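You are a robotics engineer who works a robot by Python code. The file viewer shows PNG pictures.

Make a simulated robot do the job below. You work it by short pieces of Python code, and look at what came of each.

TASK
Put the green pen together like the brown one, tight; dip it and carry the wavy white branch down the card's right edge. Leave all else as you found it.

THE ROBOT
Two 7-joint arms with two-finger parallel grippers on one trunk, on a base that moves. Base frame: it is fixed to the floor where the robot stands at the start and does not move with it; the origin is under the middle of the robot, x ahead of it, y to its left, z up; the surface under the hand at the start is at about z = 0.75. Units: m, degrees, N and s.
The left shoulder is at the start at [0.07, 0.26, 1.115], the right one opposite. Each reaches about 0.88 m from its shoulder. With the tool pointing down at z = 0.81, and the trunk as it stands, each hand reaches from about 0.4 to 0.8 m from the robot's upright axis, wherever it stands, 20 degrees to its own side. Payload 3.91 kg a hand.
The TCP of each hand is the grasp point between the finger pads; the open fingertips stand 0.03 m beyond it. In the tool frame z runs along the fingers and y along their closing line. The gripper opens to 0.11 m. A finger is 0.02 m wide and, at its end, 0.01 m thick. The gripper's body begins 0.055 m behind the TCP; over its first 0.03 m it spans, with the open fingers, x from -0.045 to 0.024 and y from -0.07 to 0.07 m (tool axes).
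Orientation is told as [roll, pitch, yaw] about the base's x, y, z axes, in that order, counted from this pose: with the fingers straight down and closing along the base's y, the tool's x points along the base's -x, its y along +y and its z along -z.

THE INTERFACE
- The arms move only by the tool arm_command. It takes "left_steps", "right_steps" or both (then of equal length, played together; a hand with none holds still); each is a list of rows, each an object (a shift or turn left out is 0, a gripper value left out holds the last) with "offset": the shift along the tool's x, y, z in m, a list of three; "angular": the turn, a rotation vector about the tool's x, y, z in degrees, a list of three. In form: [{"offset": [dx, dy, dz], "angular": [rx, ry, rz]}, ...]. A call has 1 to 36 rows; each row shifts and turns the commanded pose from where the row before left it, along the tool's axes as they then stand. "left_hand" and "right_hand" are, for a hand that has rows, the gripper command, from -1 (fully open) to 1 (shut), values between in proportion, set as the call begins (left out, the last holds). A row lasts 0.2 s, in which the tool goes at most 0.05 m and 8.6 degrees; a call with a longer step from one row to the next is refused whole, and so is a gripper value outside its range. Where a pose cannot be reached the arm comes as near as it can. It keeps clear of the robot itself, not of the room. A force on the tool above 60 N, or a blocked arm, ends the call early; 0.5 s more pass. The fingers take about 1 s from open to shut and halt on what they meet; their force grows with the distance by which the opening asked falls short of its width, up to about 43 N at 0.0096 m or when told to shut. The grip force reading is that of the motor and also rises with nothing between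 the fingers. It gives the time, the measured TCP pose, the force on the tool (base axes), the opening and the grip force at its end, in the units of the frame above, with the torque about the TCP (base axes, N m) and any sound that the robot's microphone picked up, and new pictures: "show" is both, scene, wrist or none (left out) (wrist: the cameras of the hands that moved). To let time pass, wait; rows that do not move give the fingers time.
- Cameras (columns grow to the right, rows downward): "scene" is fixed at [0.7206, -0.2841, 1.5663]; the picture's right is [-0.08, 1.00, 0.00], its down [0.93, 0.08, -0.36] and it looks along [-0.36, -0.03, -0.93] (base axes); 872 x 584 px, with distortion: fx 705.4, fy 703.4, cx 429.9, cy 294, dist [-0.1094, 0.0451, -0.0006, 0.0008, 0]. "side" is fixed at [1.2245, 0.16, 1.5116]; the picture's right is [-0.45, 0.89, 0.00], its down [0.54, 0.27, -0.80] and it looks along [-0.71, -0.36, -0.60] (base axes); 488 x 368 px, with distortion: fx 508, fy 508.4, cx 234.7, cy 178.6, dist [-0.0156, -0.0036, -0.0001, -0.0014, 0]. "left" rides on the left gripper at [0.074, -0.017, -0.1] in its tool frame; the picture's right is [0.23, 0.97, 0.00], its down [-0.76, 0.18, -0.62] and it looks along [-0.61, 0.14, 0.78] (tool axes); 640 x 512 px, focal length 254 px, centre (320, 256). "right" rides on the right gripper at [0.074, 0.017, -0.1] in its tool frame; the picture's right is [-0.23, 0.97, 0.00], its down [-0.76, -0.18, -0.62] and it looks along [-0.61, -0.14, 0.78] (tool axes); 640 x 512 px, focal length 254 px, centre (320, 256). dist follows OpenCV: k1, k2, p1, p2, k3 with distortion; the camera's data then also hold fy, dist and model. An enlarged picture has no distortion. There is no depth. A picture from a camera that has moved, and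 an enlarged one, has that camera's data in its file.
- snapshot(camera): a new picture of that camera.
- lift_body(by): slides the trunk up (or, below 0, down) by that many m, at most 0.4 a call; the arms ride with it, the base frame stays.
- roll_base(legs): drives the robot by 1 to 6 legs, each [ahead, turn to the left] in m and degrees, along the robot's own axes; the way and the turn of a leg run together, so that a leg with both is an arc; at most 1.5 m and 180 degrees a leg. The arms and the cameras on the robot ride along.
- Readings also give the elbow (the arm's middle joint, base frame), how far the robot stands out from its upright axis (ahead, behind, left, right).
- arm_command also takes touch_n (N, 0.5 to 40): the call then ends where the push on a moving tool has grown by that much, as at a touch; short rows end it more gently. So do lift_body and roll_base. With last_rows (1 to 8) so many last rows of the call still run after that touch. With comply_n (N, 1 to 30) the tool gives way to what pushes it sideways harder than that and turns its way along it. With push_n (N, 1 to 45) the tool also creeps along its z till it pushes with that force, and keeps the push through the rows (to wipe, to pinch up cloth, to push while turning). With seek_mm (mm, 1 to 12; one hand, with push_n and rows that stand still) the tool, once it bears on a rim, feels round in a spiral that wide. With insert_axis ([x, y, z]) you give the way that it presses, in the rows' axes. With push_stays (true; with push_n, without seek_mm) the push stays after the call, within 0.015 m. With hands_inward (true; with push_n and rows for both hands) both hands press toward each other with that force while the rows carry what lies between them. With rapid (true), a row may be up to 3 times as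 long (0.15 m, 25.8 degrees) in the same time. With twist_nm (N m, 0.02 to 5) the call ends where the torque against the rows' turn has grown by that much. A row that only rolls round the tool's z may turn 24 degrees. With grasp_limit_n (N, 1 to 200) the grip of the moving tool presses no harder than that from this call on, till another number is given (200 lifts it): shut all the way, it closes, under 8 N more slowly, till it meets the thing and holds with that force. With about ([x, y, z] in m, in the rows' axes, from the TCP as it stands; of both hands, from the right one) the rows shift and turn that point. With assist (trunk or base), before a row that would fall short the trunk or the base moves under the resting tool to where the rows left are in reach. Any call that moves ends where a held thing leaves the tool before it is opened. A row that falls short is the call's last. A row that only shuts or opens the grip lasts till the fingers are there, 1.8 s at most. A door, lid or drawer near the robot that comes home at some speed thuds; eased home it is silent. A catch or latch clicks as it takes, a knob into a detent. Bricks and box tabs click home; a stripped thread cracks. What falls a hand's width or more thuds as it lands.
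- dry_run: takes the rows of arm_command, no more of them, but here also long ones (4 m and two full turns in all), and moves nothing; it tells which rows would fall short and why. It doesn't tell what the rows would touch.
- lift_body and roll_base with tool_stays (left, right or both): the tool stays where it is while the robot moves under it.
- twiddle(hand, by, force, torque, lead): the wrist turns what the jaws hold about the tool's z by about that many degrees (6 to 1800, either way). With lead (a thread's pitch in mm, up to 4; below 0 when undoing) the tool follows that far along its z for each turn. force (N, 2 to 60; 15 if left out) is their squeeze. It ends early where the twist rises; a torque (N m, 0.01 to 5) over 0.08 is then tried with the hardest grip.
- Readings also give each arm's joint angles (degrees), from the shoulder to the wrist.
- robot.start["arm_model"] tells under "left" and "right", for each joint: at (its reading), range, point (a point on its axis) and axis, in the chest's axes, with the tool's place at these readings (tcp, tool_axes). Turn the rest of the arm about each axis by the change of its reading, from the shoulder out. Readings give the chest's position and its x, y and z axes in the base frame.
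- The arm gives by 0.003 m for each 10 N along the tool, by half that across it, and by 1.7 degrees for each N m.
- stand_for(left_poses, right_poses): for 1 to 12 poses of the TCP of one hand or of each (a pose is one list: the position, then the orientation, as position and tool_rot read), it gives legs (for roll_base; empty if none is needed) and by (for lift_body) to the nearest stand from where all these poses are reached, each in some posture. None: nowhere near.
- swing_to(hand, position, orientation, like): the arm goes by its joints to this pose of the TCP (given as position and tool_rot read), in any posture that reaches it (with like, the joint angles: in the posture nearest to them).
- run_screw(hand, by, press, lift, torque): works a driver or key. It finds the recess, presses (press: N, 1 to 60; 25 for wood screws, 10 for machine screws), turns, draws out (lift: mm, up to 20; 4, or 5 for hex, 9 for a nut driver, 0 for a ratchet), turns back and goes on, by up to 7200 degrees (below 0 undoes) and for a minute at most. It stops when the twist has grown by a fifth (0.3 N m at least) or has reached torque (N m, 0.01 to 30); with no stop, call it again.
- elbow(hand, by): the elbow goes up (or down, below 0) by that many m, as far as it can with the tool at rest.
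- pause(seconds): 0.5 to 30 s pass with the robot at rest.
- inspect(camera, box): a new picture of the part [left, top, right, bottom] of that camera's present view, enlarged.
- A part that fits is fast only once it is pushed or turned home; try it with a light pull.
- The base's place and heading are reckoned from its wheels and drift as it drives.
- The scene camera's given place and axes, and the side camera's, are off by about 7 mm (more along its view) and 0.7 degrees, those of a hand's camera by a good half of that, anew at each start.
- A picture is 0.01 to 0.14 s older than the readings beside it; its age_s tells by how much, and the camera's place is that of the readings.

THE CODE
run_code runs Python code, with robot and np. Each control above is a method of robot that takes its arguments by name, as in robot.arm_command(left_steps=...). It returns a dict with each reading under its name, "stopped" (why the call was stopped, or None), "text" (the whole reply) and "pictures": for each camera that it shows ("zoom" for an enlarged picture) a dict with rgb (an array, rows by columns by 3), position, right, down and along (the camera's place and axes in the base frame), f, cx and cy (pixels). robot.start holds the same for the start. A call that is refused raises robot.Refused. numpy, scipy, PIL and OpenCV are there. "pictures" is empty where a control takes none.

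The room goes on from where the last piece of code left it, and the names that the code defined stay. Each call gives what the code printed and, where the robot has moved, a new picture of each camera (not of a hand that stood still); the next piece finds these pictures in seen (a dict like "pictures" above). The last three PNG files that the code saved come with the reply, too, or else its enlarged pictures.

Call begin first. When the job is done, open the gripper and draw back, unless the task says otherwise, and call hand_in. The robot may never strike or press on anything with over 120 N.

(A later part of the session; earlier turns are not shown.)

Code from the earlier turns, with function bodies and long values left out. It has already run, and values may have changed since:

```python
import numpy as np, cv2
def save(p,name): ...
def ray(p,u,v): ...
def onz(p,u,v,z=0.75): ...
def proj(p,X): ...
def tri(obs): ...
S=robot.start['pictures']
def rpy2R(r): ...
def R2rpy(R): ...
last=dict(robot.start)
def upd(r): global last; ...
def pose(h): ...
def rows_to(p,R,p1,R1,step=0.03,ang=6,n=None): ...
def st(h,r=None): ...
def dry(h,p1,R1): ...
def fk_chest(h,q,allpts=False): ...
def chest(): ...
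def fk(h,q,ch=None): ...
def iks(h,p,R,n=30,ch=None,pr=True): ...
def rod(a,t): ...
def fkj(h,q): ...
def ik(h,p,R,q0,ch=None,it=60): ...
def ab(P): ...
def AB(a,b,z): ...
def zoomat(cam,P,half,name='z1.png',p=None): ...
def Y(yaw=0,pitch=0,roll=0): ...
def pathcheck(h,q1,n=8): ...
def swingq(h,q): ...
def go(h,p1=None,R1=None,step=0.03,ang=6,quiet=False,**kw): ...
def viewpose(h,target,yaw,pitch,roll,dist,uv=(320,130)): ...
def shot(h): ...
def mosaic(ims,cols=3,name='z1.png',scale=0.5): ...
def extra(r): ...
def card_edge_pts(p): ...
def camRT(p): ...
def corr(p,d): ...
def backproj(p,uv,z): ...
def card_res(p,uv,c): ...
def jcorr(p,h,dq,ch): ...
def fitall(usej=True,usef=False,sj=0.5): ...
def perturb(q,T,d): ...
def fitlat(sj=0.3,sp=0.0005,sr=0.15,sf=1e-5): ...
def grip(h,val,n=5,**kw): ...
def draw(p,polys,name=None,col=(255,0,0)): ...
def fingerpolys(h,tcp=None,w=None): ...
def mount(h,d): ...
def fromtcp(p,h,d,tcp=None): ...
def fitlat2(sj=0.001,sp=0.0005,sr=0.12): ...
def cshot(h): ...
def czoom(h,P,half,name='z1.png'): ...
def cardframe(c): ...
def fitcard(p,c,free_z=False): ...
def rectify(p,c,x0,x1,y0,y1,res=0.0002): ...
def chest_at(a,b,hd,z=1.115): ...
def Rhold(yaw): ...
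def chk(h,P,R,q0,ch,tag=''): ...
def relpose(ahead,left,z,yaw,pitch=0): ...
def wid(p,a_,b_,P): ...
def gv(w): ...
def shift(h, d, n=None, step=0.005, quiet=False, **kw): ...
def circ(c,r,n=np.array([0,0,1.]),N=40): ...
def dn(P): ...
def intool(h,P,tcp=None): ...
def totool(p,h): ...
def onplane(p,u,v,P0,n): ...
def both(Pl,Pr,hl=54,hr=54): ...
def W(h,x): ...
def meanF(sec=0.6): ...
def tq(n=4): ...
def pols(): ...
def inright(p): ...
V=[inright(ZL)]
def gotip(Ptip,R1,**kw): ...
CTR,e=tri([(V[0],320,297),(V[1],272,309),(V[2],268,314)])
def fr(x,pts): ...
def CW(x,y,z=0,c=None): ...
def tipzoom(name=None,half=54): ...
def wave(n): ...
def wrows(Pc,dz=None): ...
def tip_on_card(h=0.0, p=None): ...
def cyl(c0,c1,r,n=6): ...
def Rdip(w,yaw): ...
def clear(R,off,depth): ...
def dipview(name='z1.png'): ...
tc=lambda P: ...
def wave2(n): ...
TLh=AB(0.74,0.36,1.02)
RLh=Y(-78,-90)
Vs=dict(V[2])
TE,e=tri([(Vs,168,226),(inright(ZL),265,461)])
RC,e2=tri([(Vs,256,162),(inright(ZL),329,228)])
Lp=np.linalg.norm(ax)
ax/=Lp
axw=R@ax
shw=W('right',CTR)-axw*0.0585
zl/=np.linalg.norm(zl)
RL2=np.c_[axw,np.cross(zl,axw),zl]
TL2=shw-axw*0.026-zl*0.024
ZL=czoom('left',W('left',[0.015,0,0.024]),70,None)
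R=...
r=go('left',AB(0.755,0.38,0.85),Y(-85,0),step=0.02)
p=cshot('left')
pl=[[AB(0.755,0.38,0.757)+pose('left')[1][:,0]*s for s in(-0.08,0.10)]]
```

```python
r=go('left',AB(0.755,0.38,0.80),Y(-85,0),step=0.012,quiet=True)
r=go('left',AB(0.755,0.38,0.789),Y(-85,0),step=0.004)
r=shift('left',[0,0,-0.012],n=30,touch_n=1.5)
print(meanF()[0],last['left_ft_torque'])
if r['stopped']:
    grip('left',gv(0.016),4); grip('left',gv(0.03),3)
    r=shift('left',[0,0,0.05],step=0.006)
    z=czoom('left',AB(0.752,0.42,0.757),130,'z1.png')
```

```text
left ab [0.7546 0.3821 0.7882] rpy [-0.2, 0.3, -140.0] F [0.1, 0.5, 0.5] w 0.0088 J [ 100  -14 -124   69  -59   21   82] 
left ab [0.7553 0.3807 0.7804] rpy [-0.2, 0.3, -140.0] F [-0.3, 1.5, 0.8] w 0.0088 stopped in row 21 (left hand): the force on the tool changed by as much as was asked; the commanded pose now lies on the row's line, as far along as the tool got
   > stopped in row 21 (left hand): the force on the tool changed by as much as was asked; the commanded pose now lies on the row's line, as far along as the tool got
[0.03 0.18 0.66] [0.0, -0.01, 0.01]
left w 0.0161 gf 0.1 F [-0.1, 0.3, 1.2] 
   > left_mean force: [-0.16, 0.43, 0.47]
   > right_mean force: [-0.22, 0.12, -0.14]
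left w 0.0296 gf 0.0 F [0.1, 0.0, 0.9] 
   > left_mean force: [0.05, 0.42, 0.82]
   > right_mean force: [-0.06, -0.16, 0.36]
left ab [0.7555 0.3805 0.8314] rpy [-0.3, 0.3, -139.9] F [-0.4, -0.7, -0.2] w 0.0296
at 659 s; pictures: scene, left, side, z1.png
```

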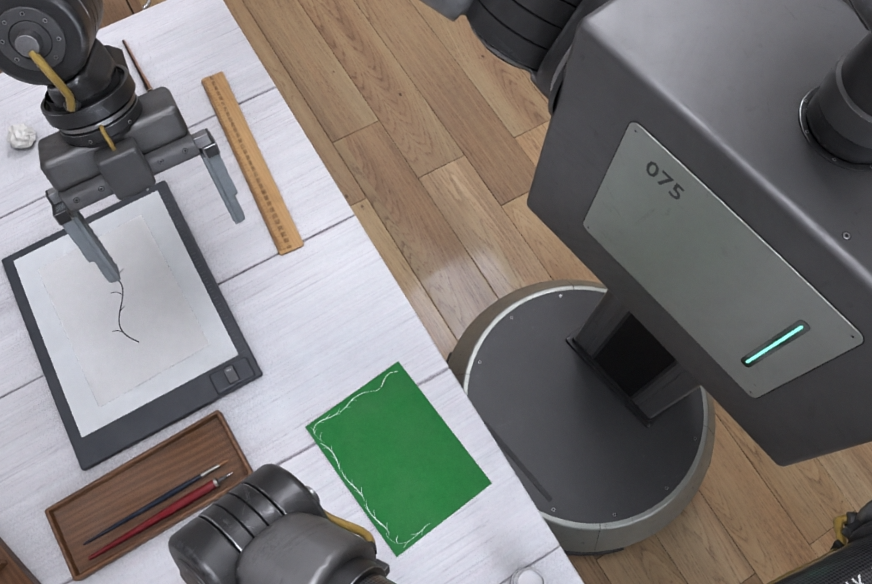

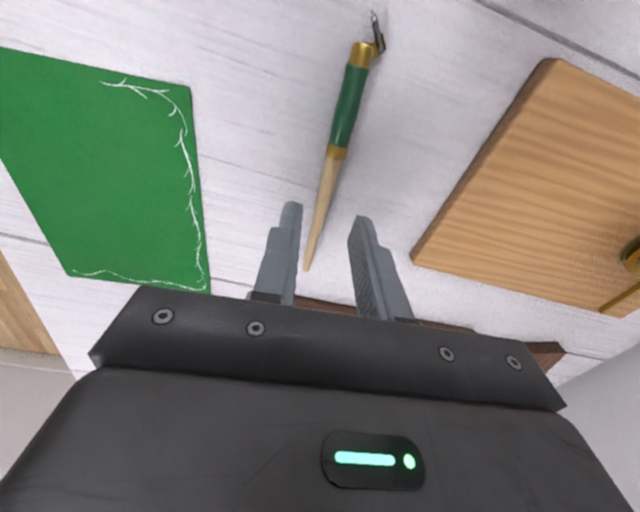

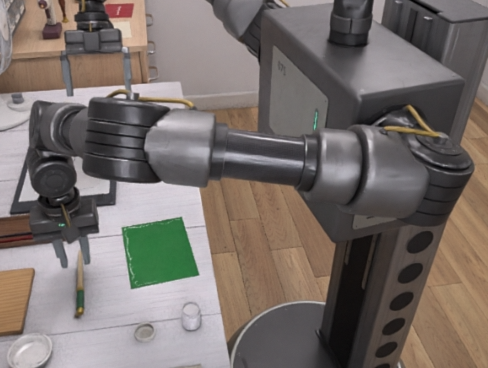

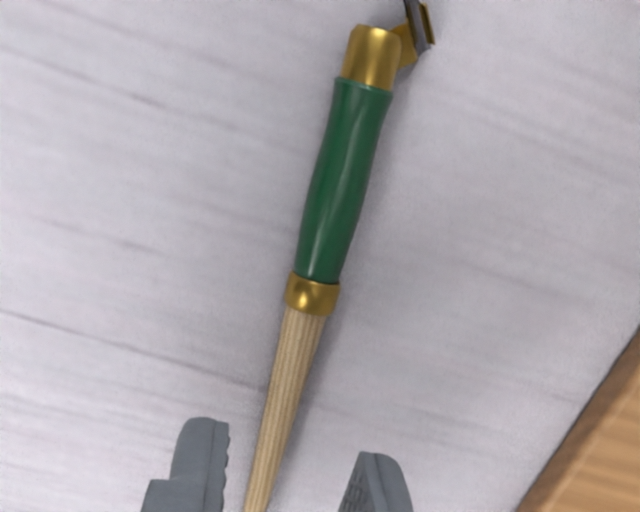

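```python
r=shift('left',[0,0,0.12],step=0.02)
r=grip('left',-1)
print(pose('left')); print(ab(pose('left')[0]))
```

```text
left ab [0.7557 0.3801 0.9501] rpy [-0.3, 0.3, -139.9] F [0.6, -0.2, -0.3] w 0.0296 
left w 0.1097 gf 0.1 F [-0.2, -0.4, 0.6] 
   > left_mean force: [-0.13, 0.04, -0.02]
   > right_mean force: [0.04, -0.09, -0.07]
(array([ 0.7448, -0.4012,  0.9499]), array([[ 0.7649,  0.6441,  0.0042],
       [ 0.6441, -0.7649,  0.0058],
       [ 0.007 , -0.0017, -1.    ]]))
[0.7558 0.38   0.9499]
at 662 s; pictures: scene, left, side
```

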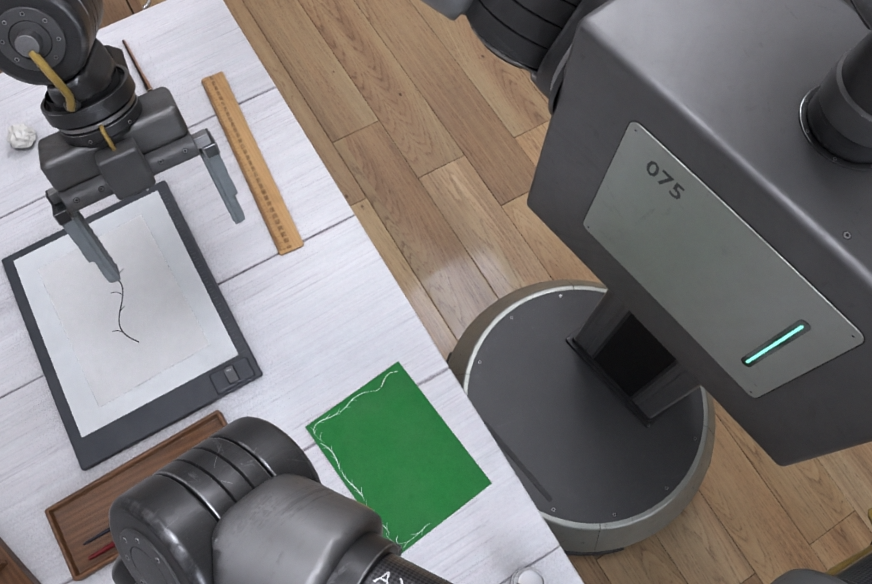

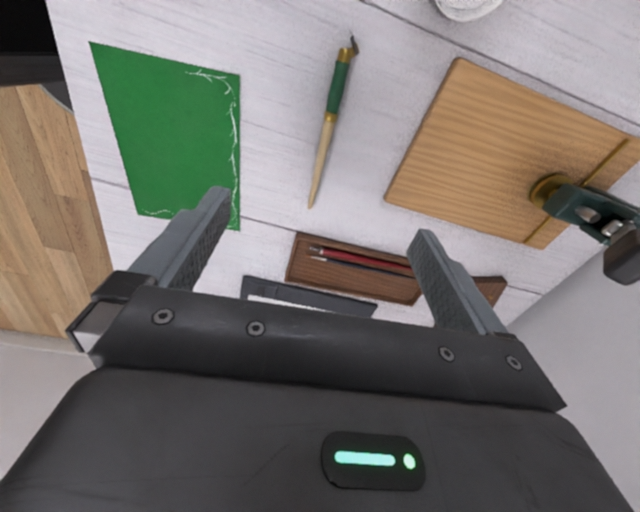

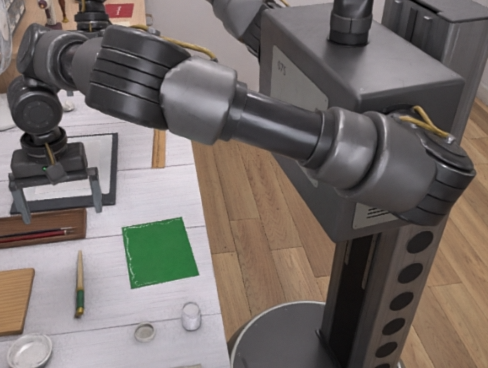

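```python
r=go('left',AB(0.64,0.62,1.02),Y(-70,-10))
z=robot.inspect(camera='scene',box=[280,340,520,570])
z2=robot.inspect(camera='side',box=[0,190,240,368])
```

```text
left ab [0.6385 0.62   1.0208] rpy [0.0, -10.5, -124.8] F [0.3, -1.1, 0.0] w 0.1097 J [ 126   38 -108  118  -69   27   94]
at 665 s; pictures: scene, left, side, 682_zoom.png, 683_zoom.png
```

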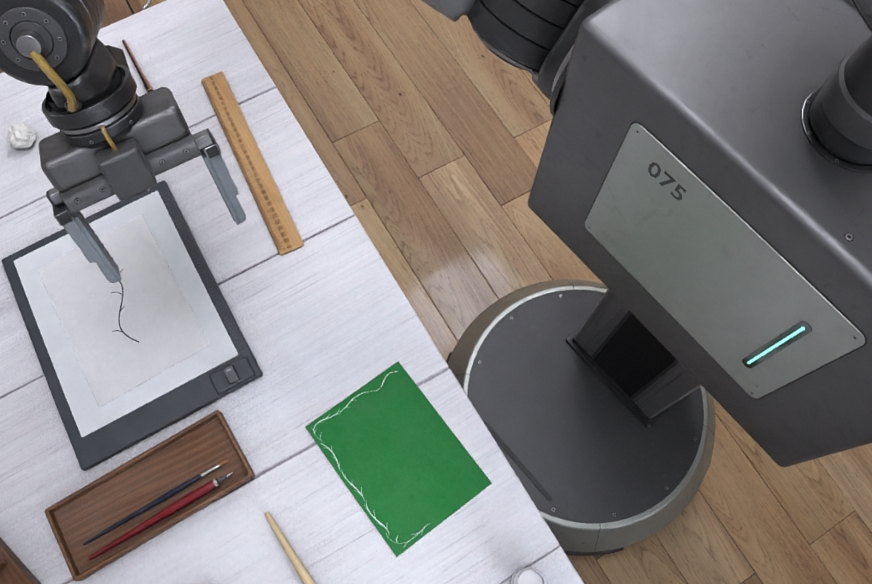

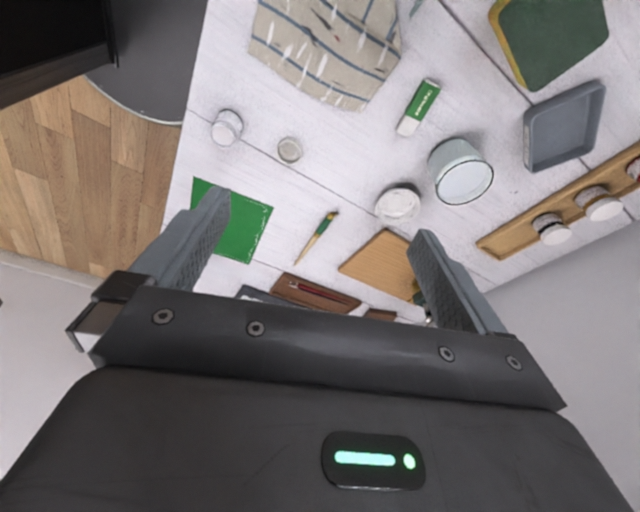

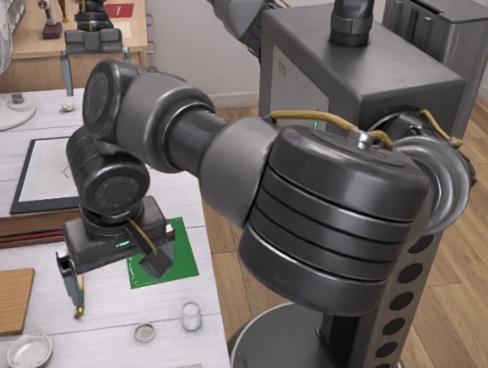

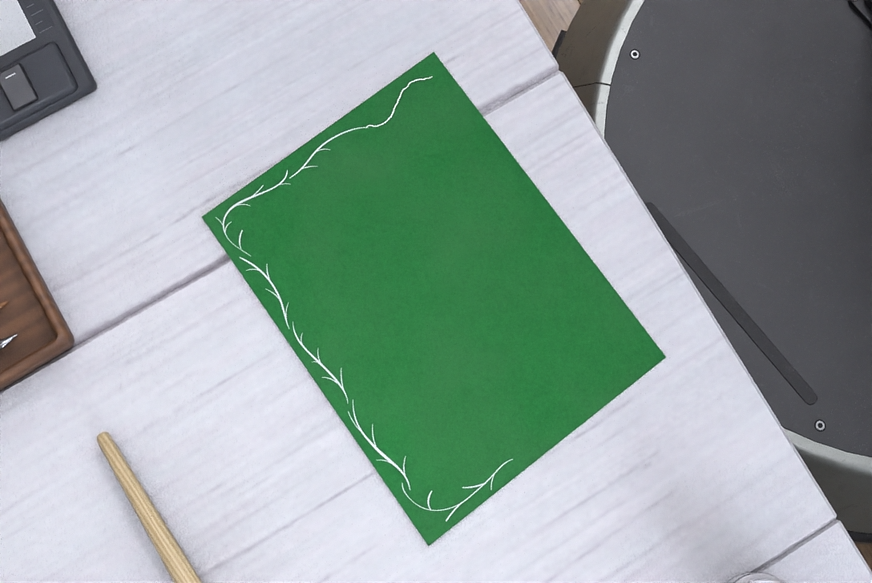

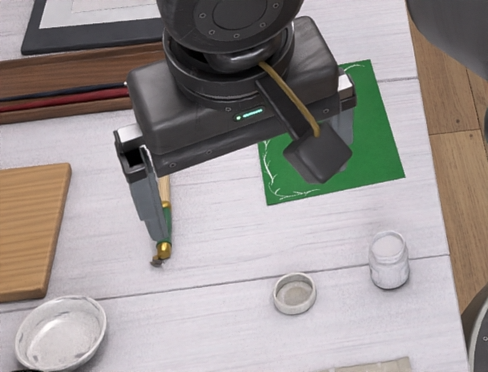

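```python
r=robot.roll_base(legs=[[-0.15,0]])
print(r['stopped'])
from PIL import Image
s=robot.snapshot(camera='scene')['pictures']['scene']['rgb']
d=robot.snapshot(camera='side')['pictures']['side']['rgb']
s0=robot.start['pictures']['scene']['rgb']; d0=robot.start['pictures']['side']['rgb']
Image.fromarray(np.vstack([s0,s]).astype('uint8')).save('cmp_scene.png')
Image.fromarray(np.hstack([d0,d]).astype('uint8')).resize((1952,736)).save('cmp_side.png')
```

```text
None
at 667 s; pictures: scene, right, left, side, cmp_scene.png, cmp_side.png
```

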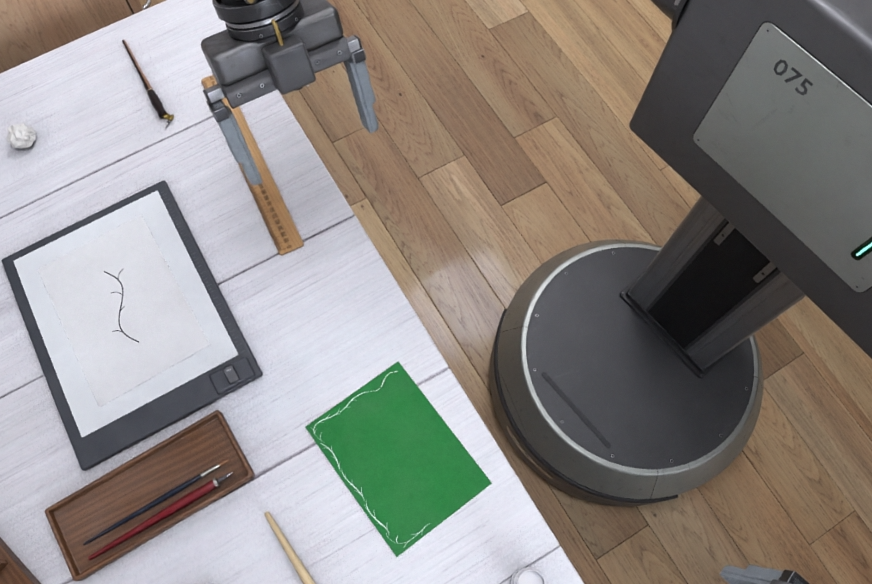

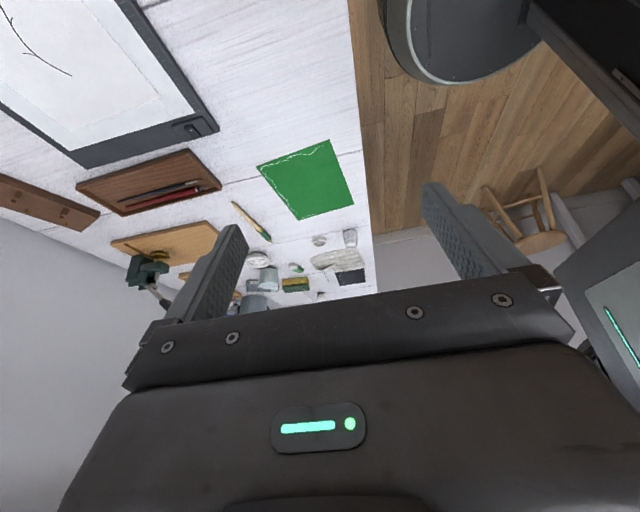

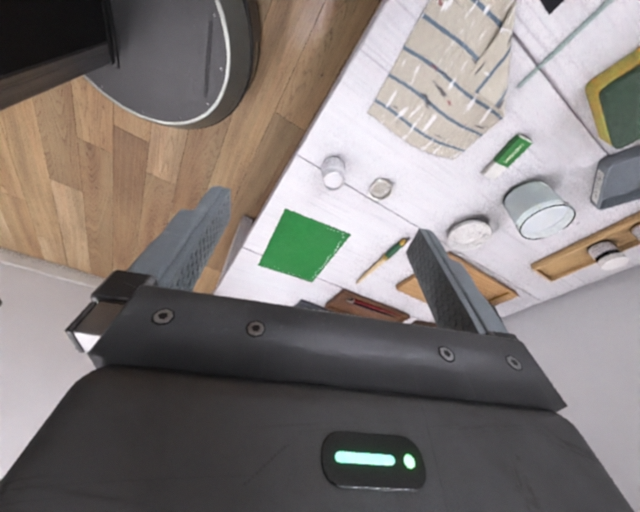

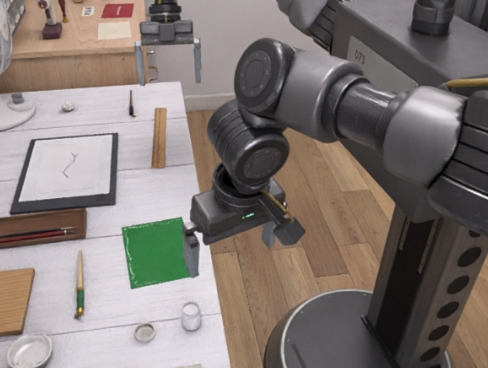

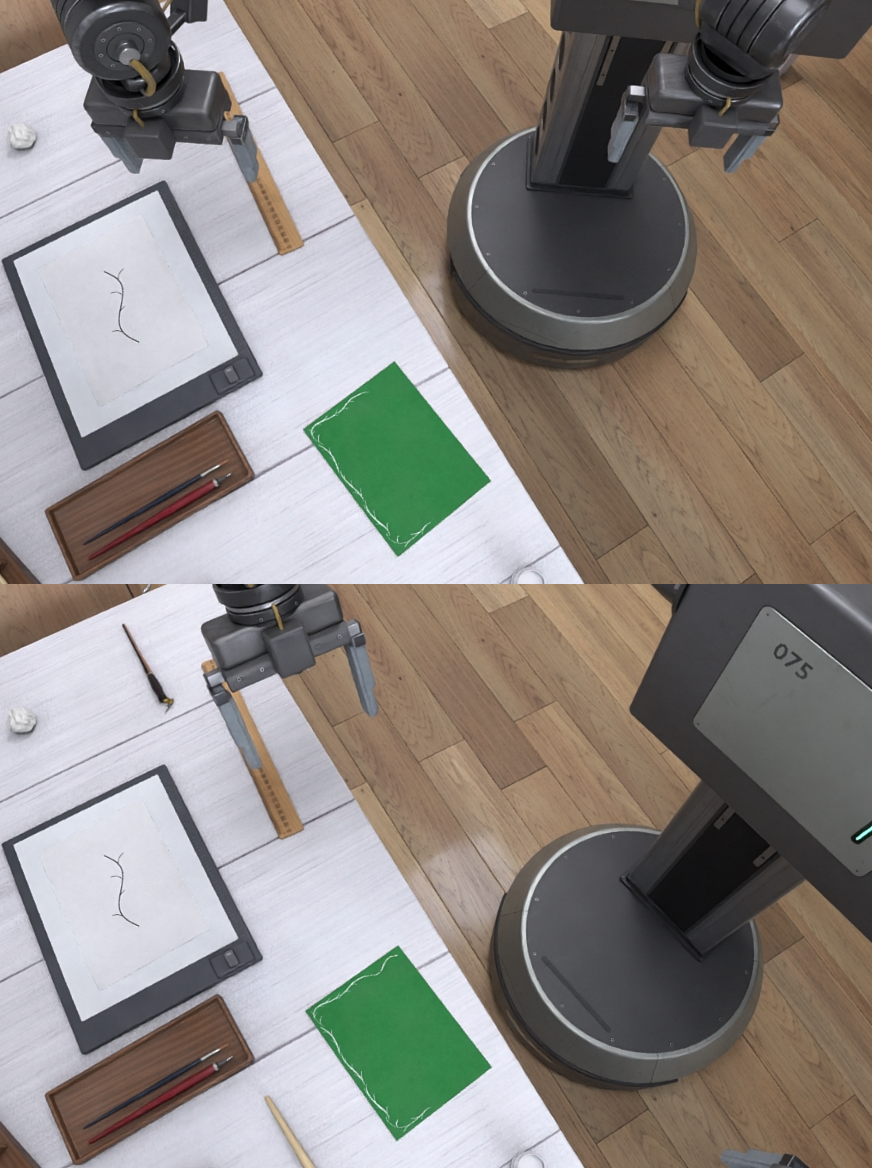

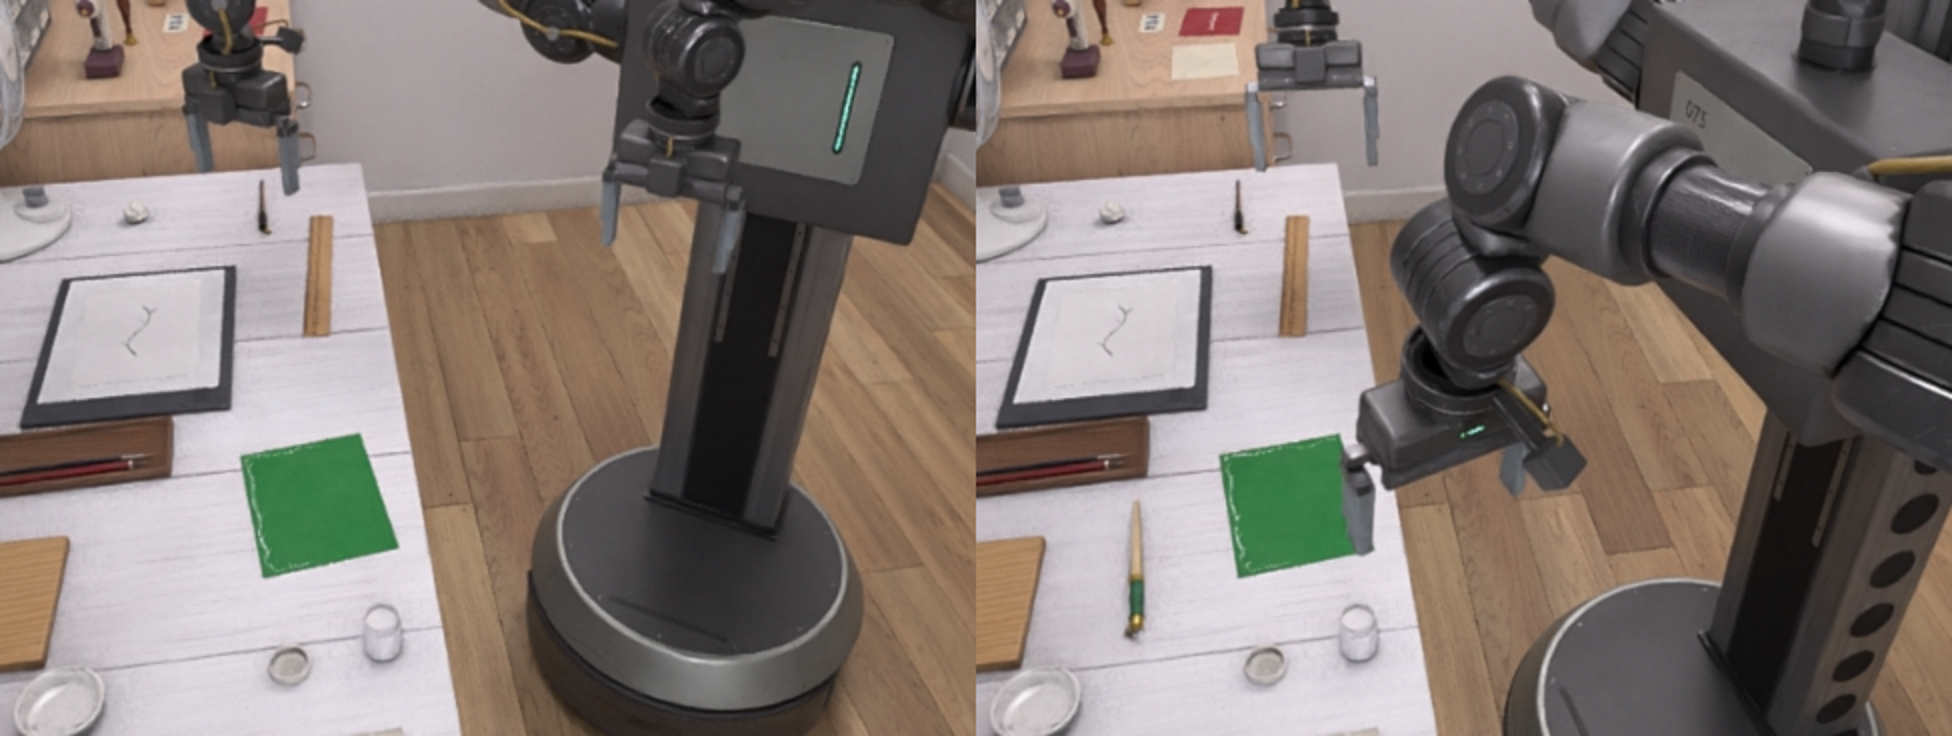

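Request:
hand_in()

```text
Handed in.
```

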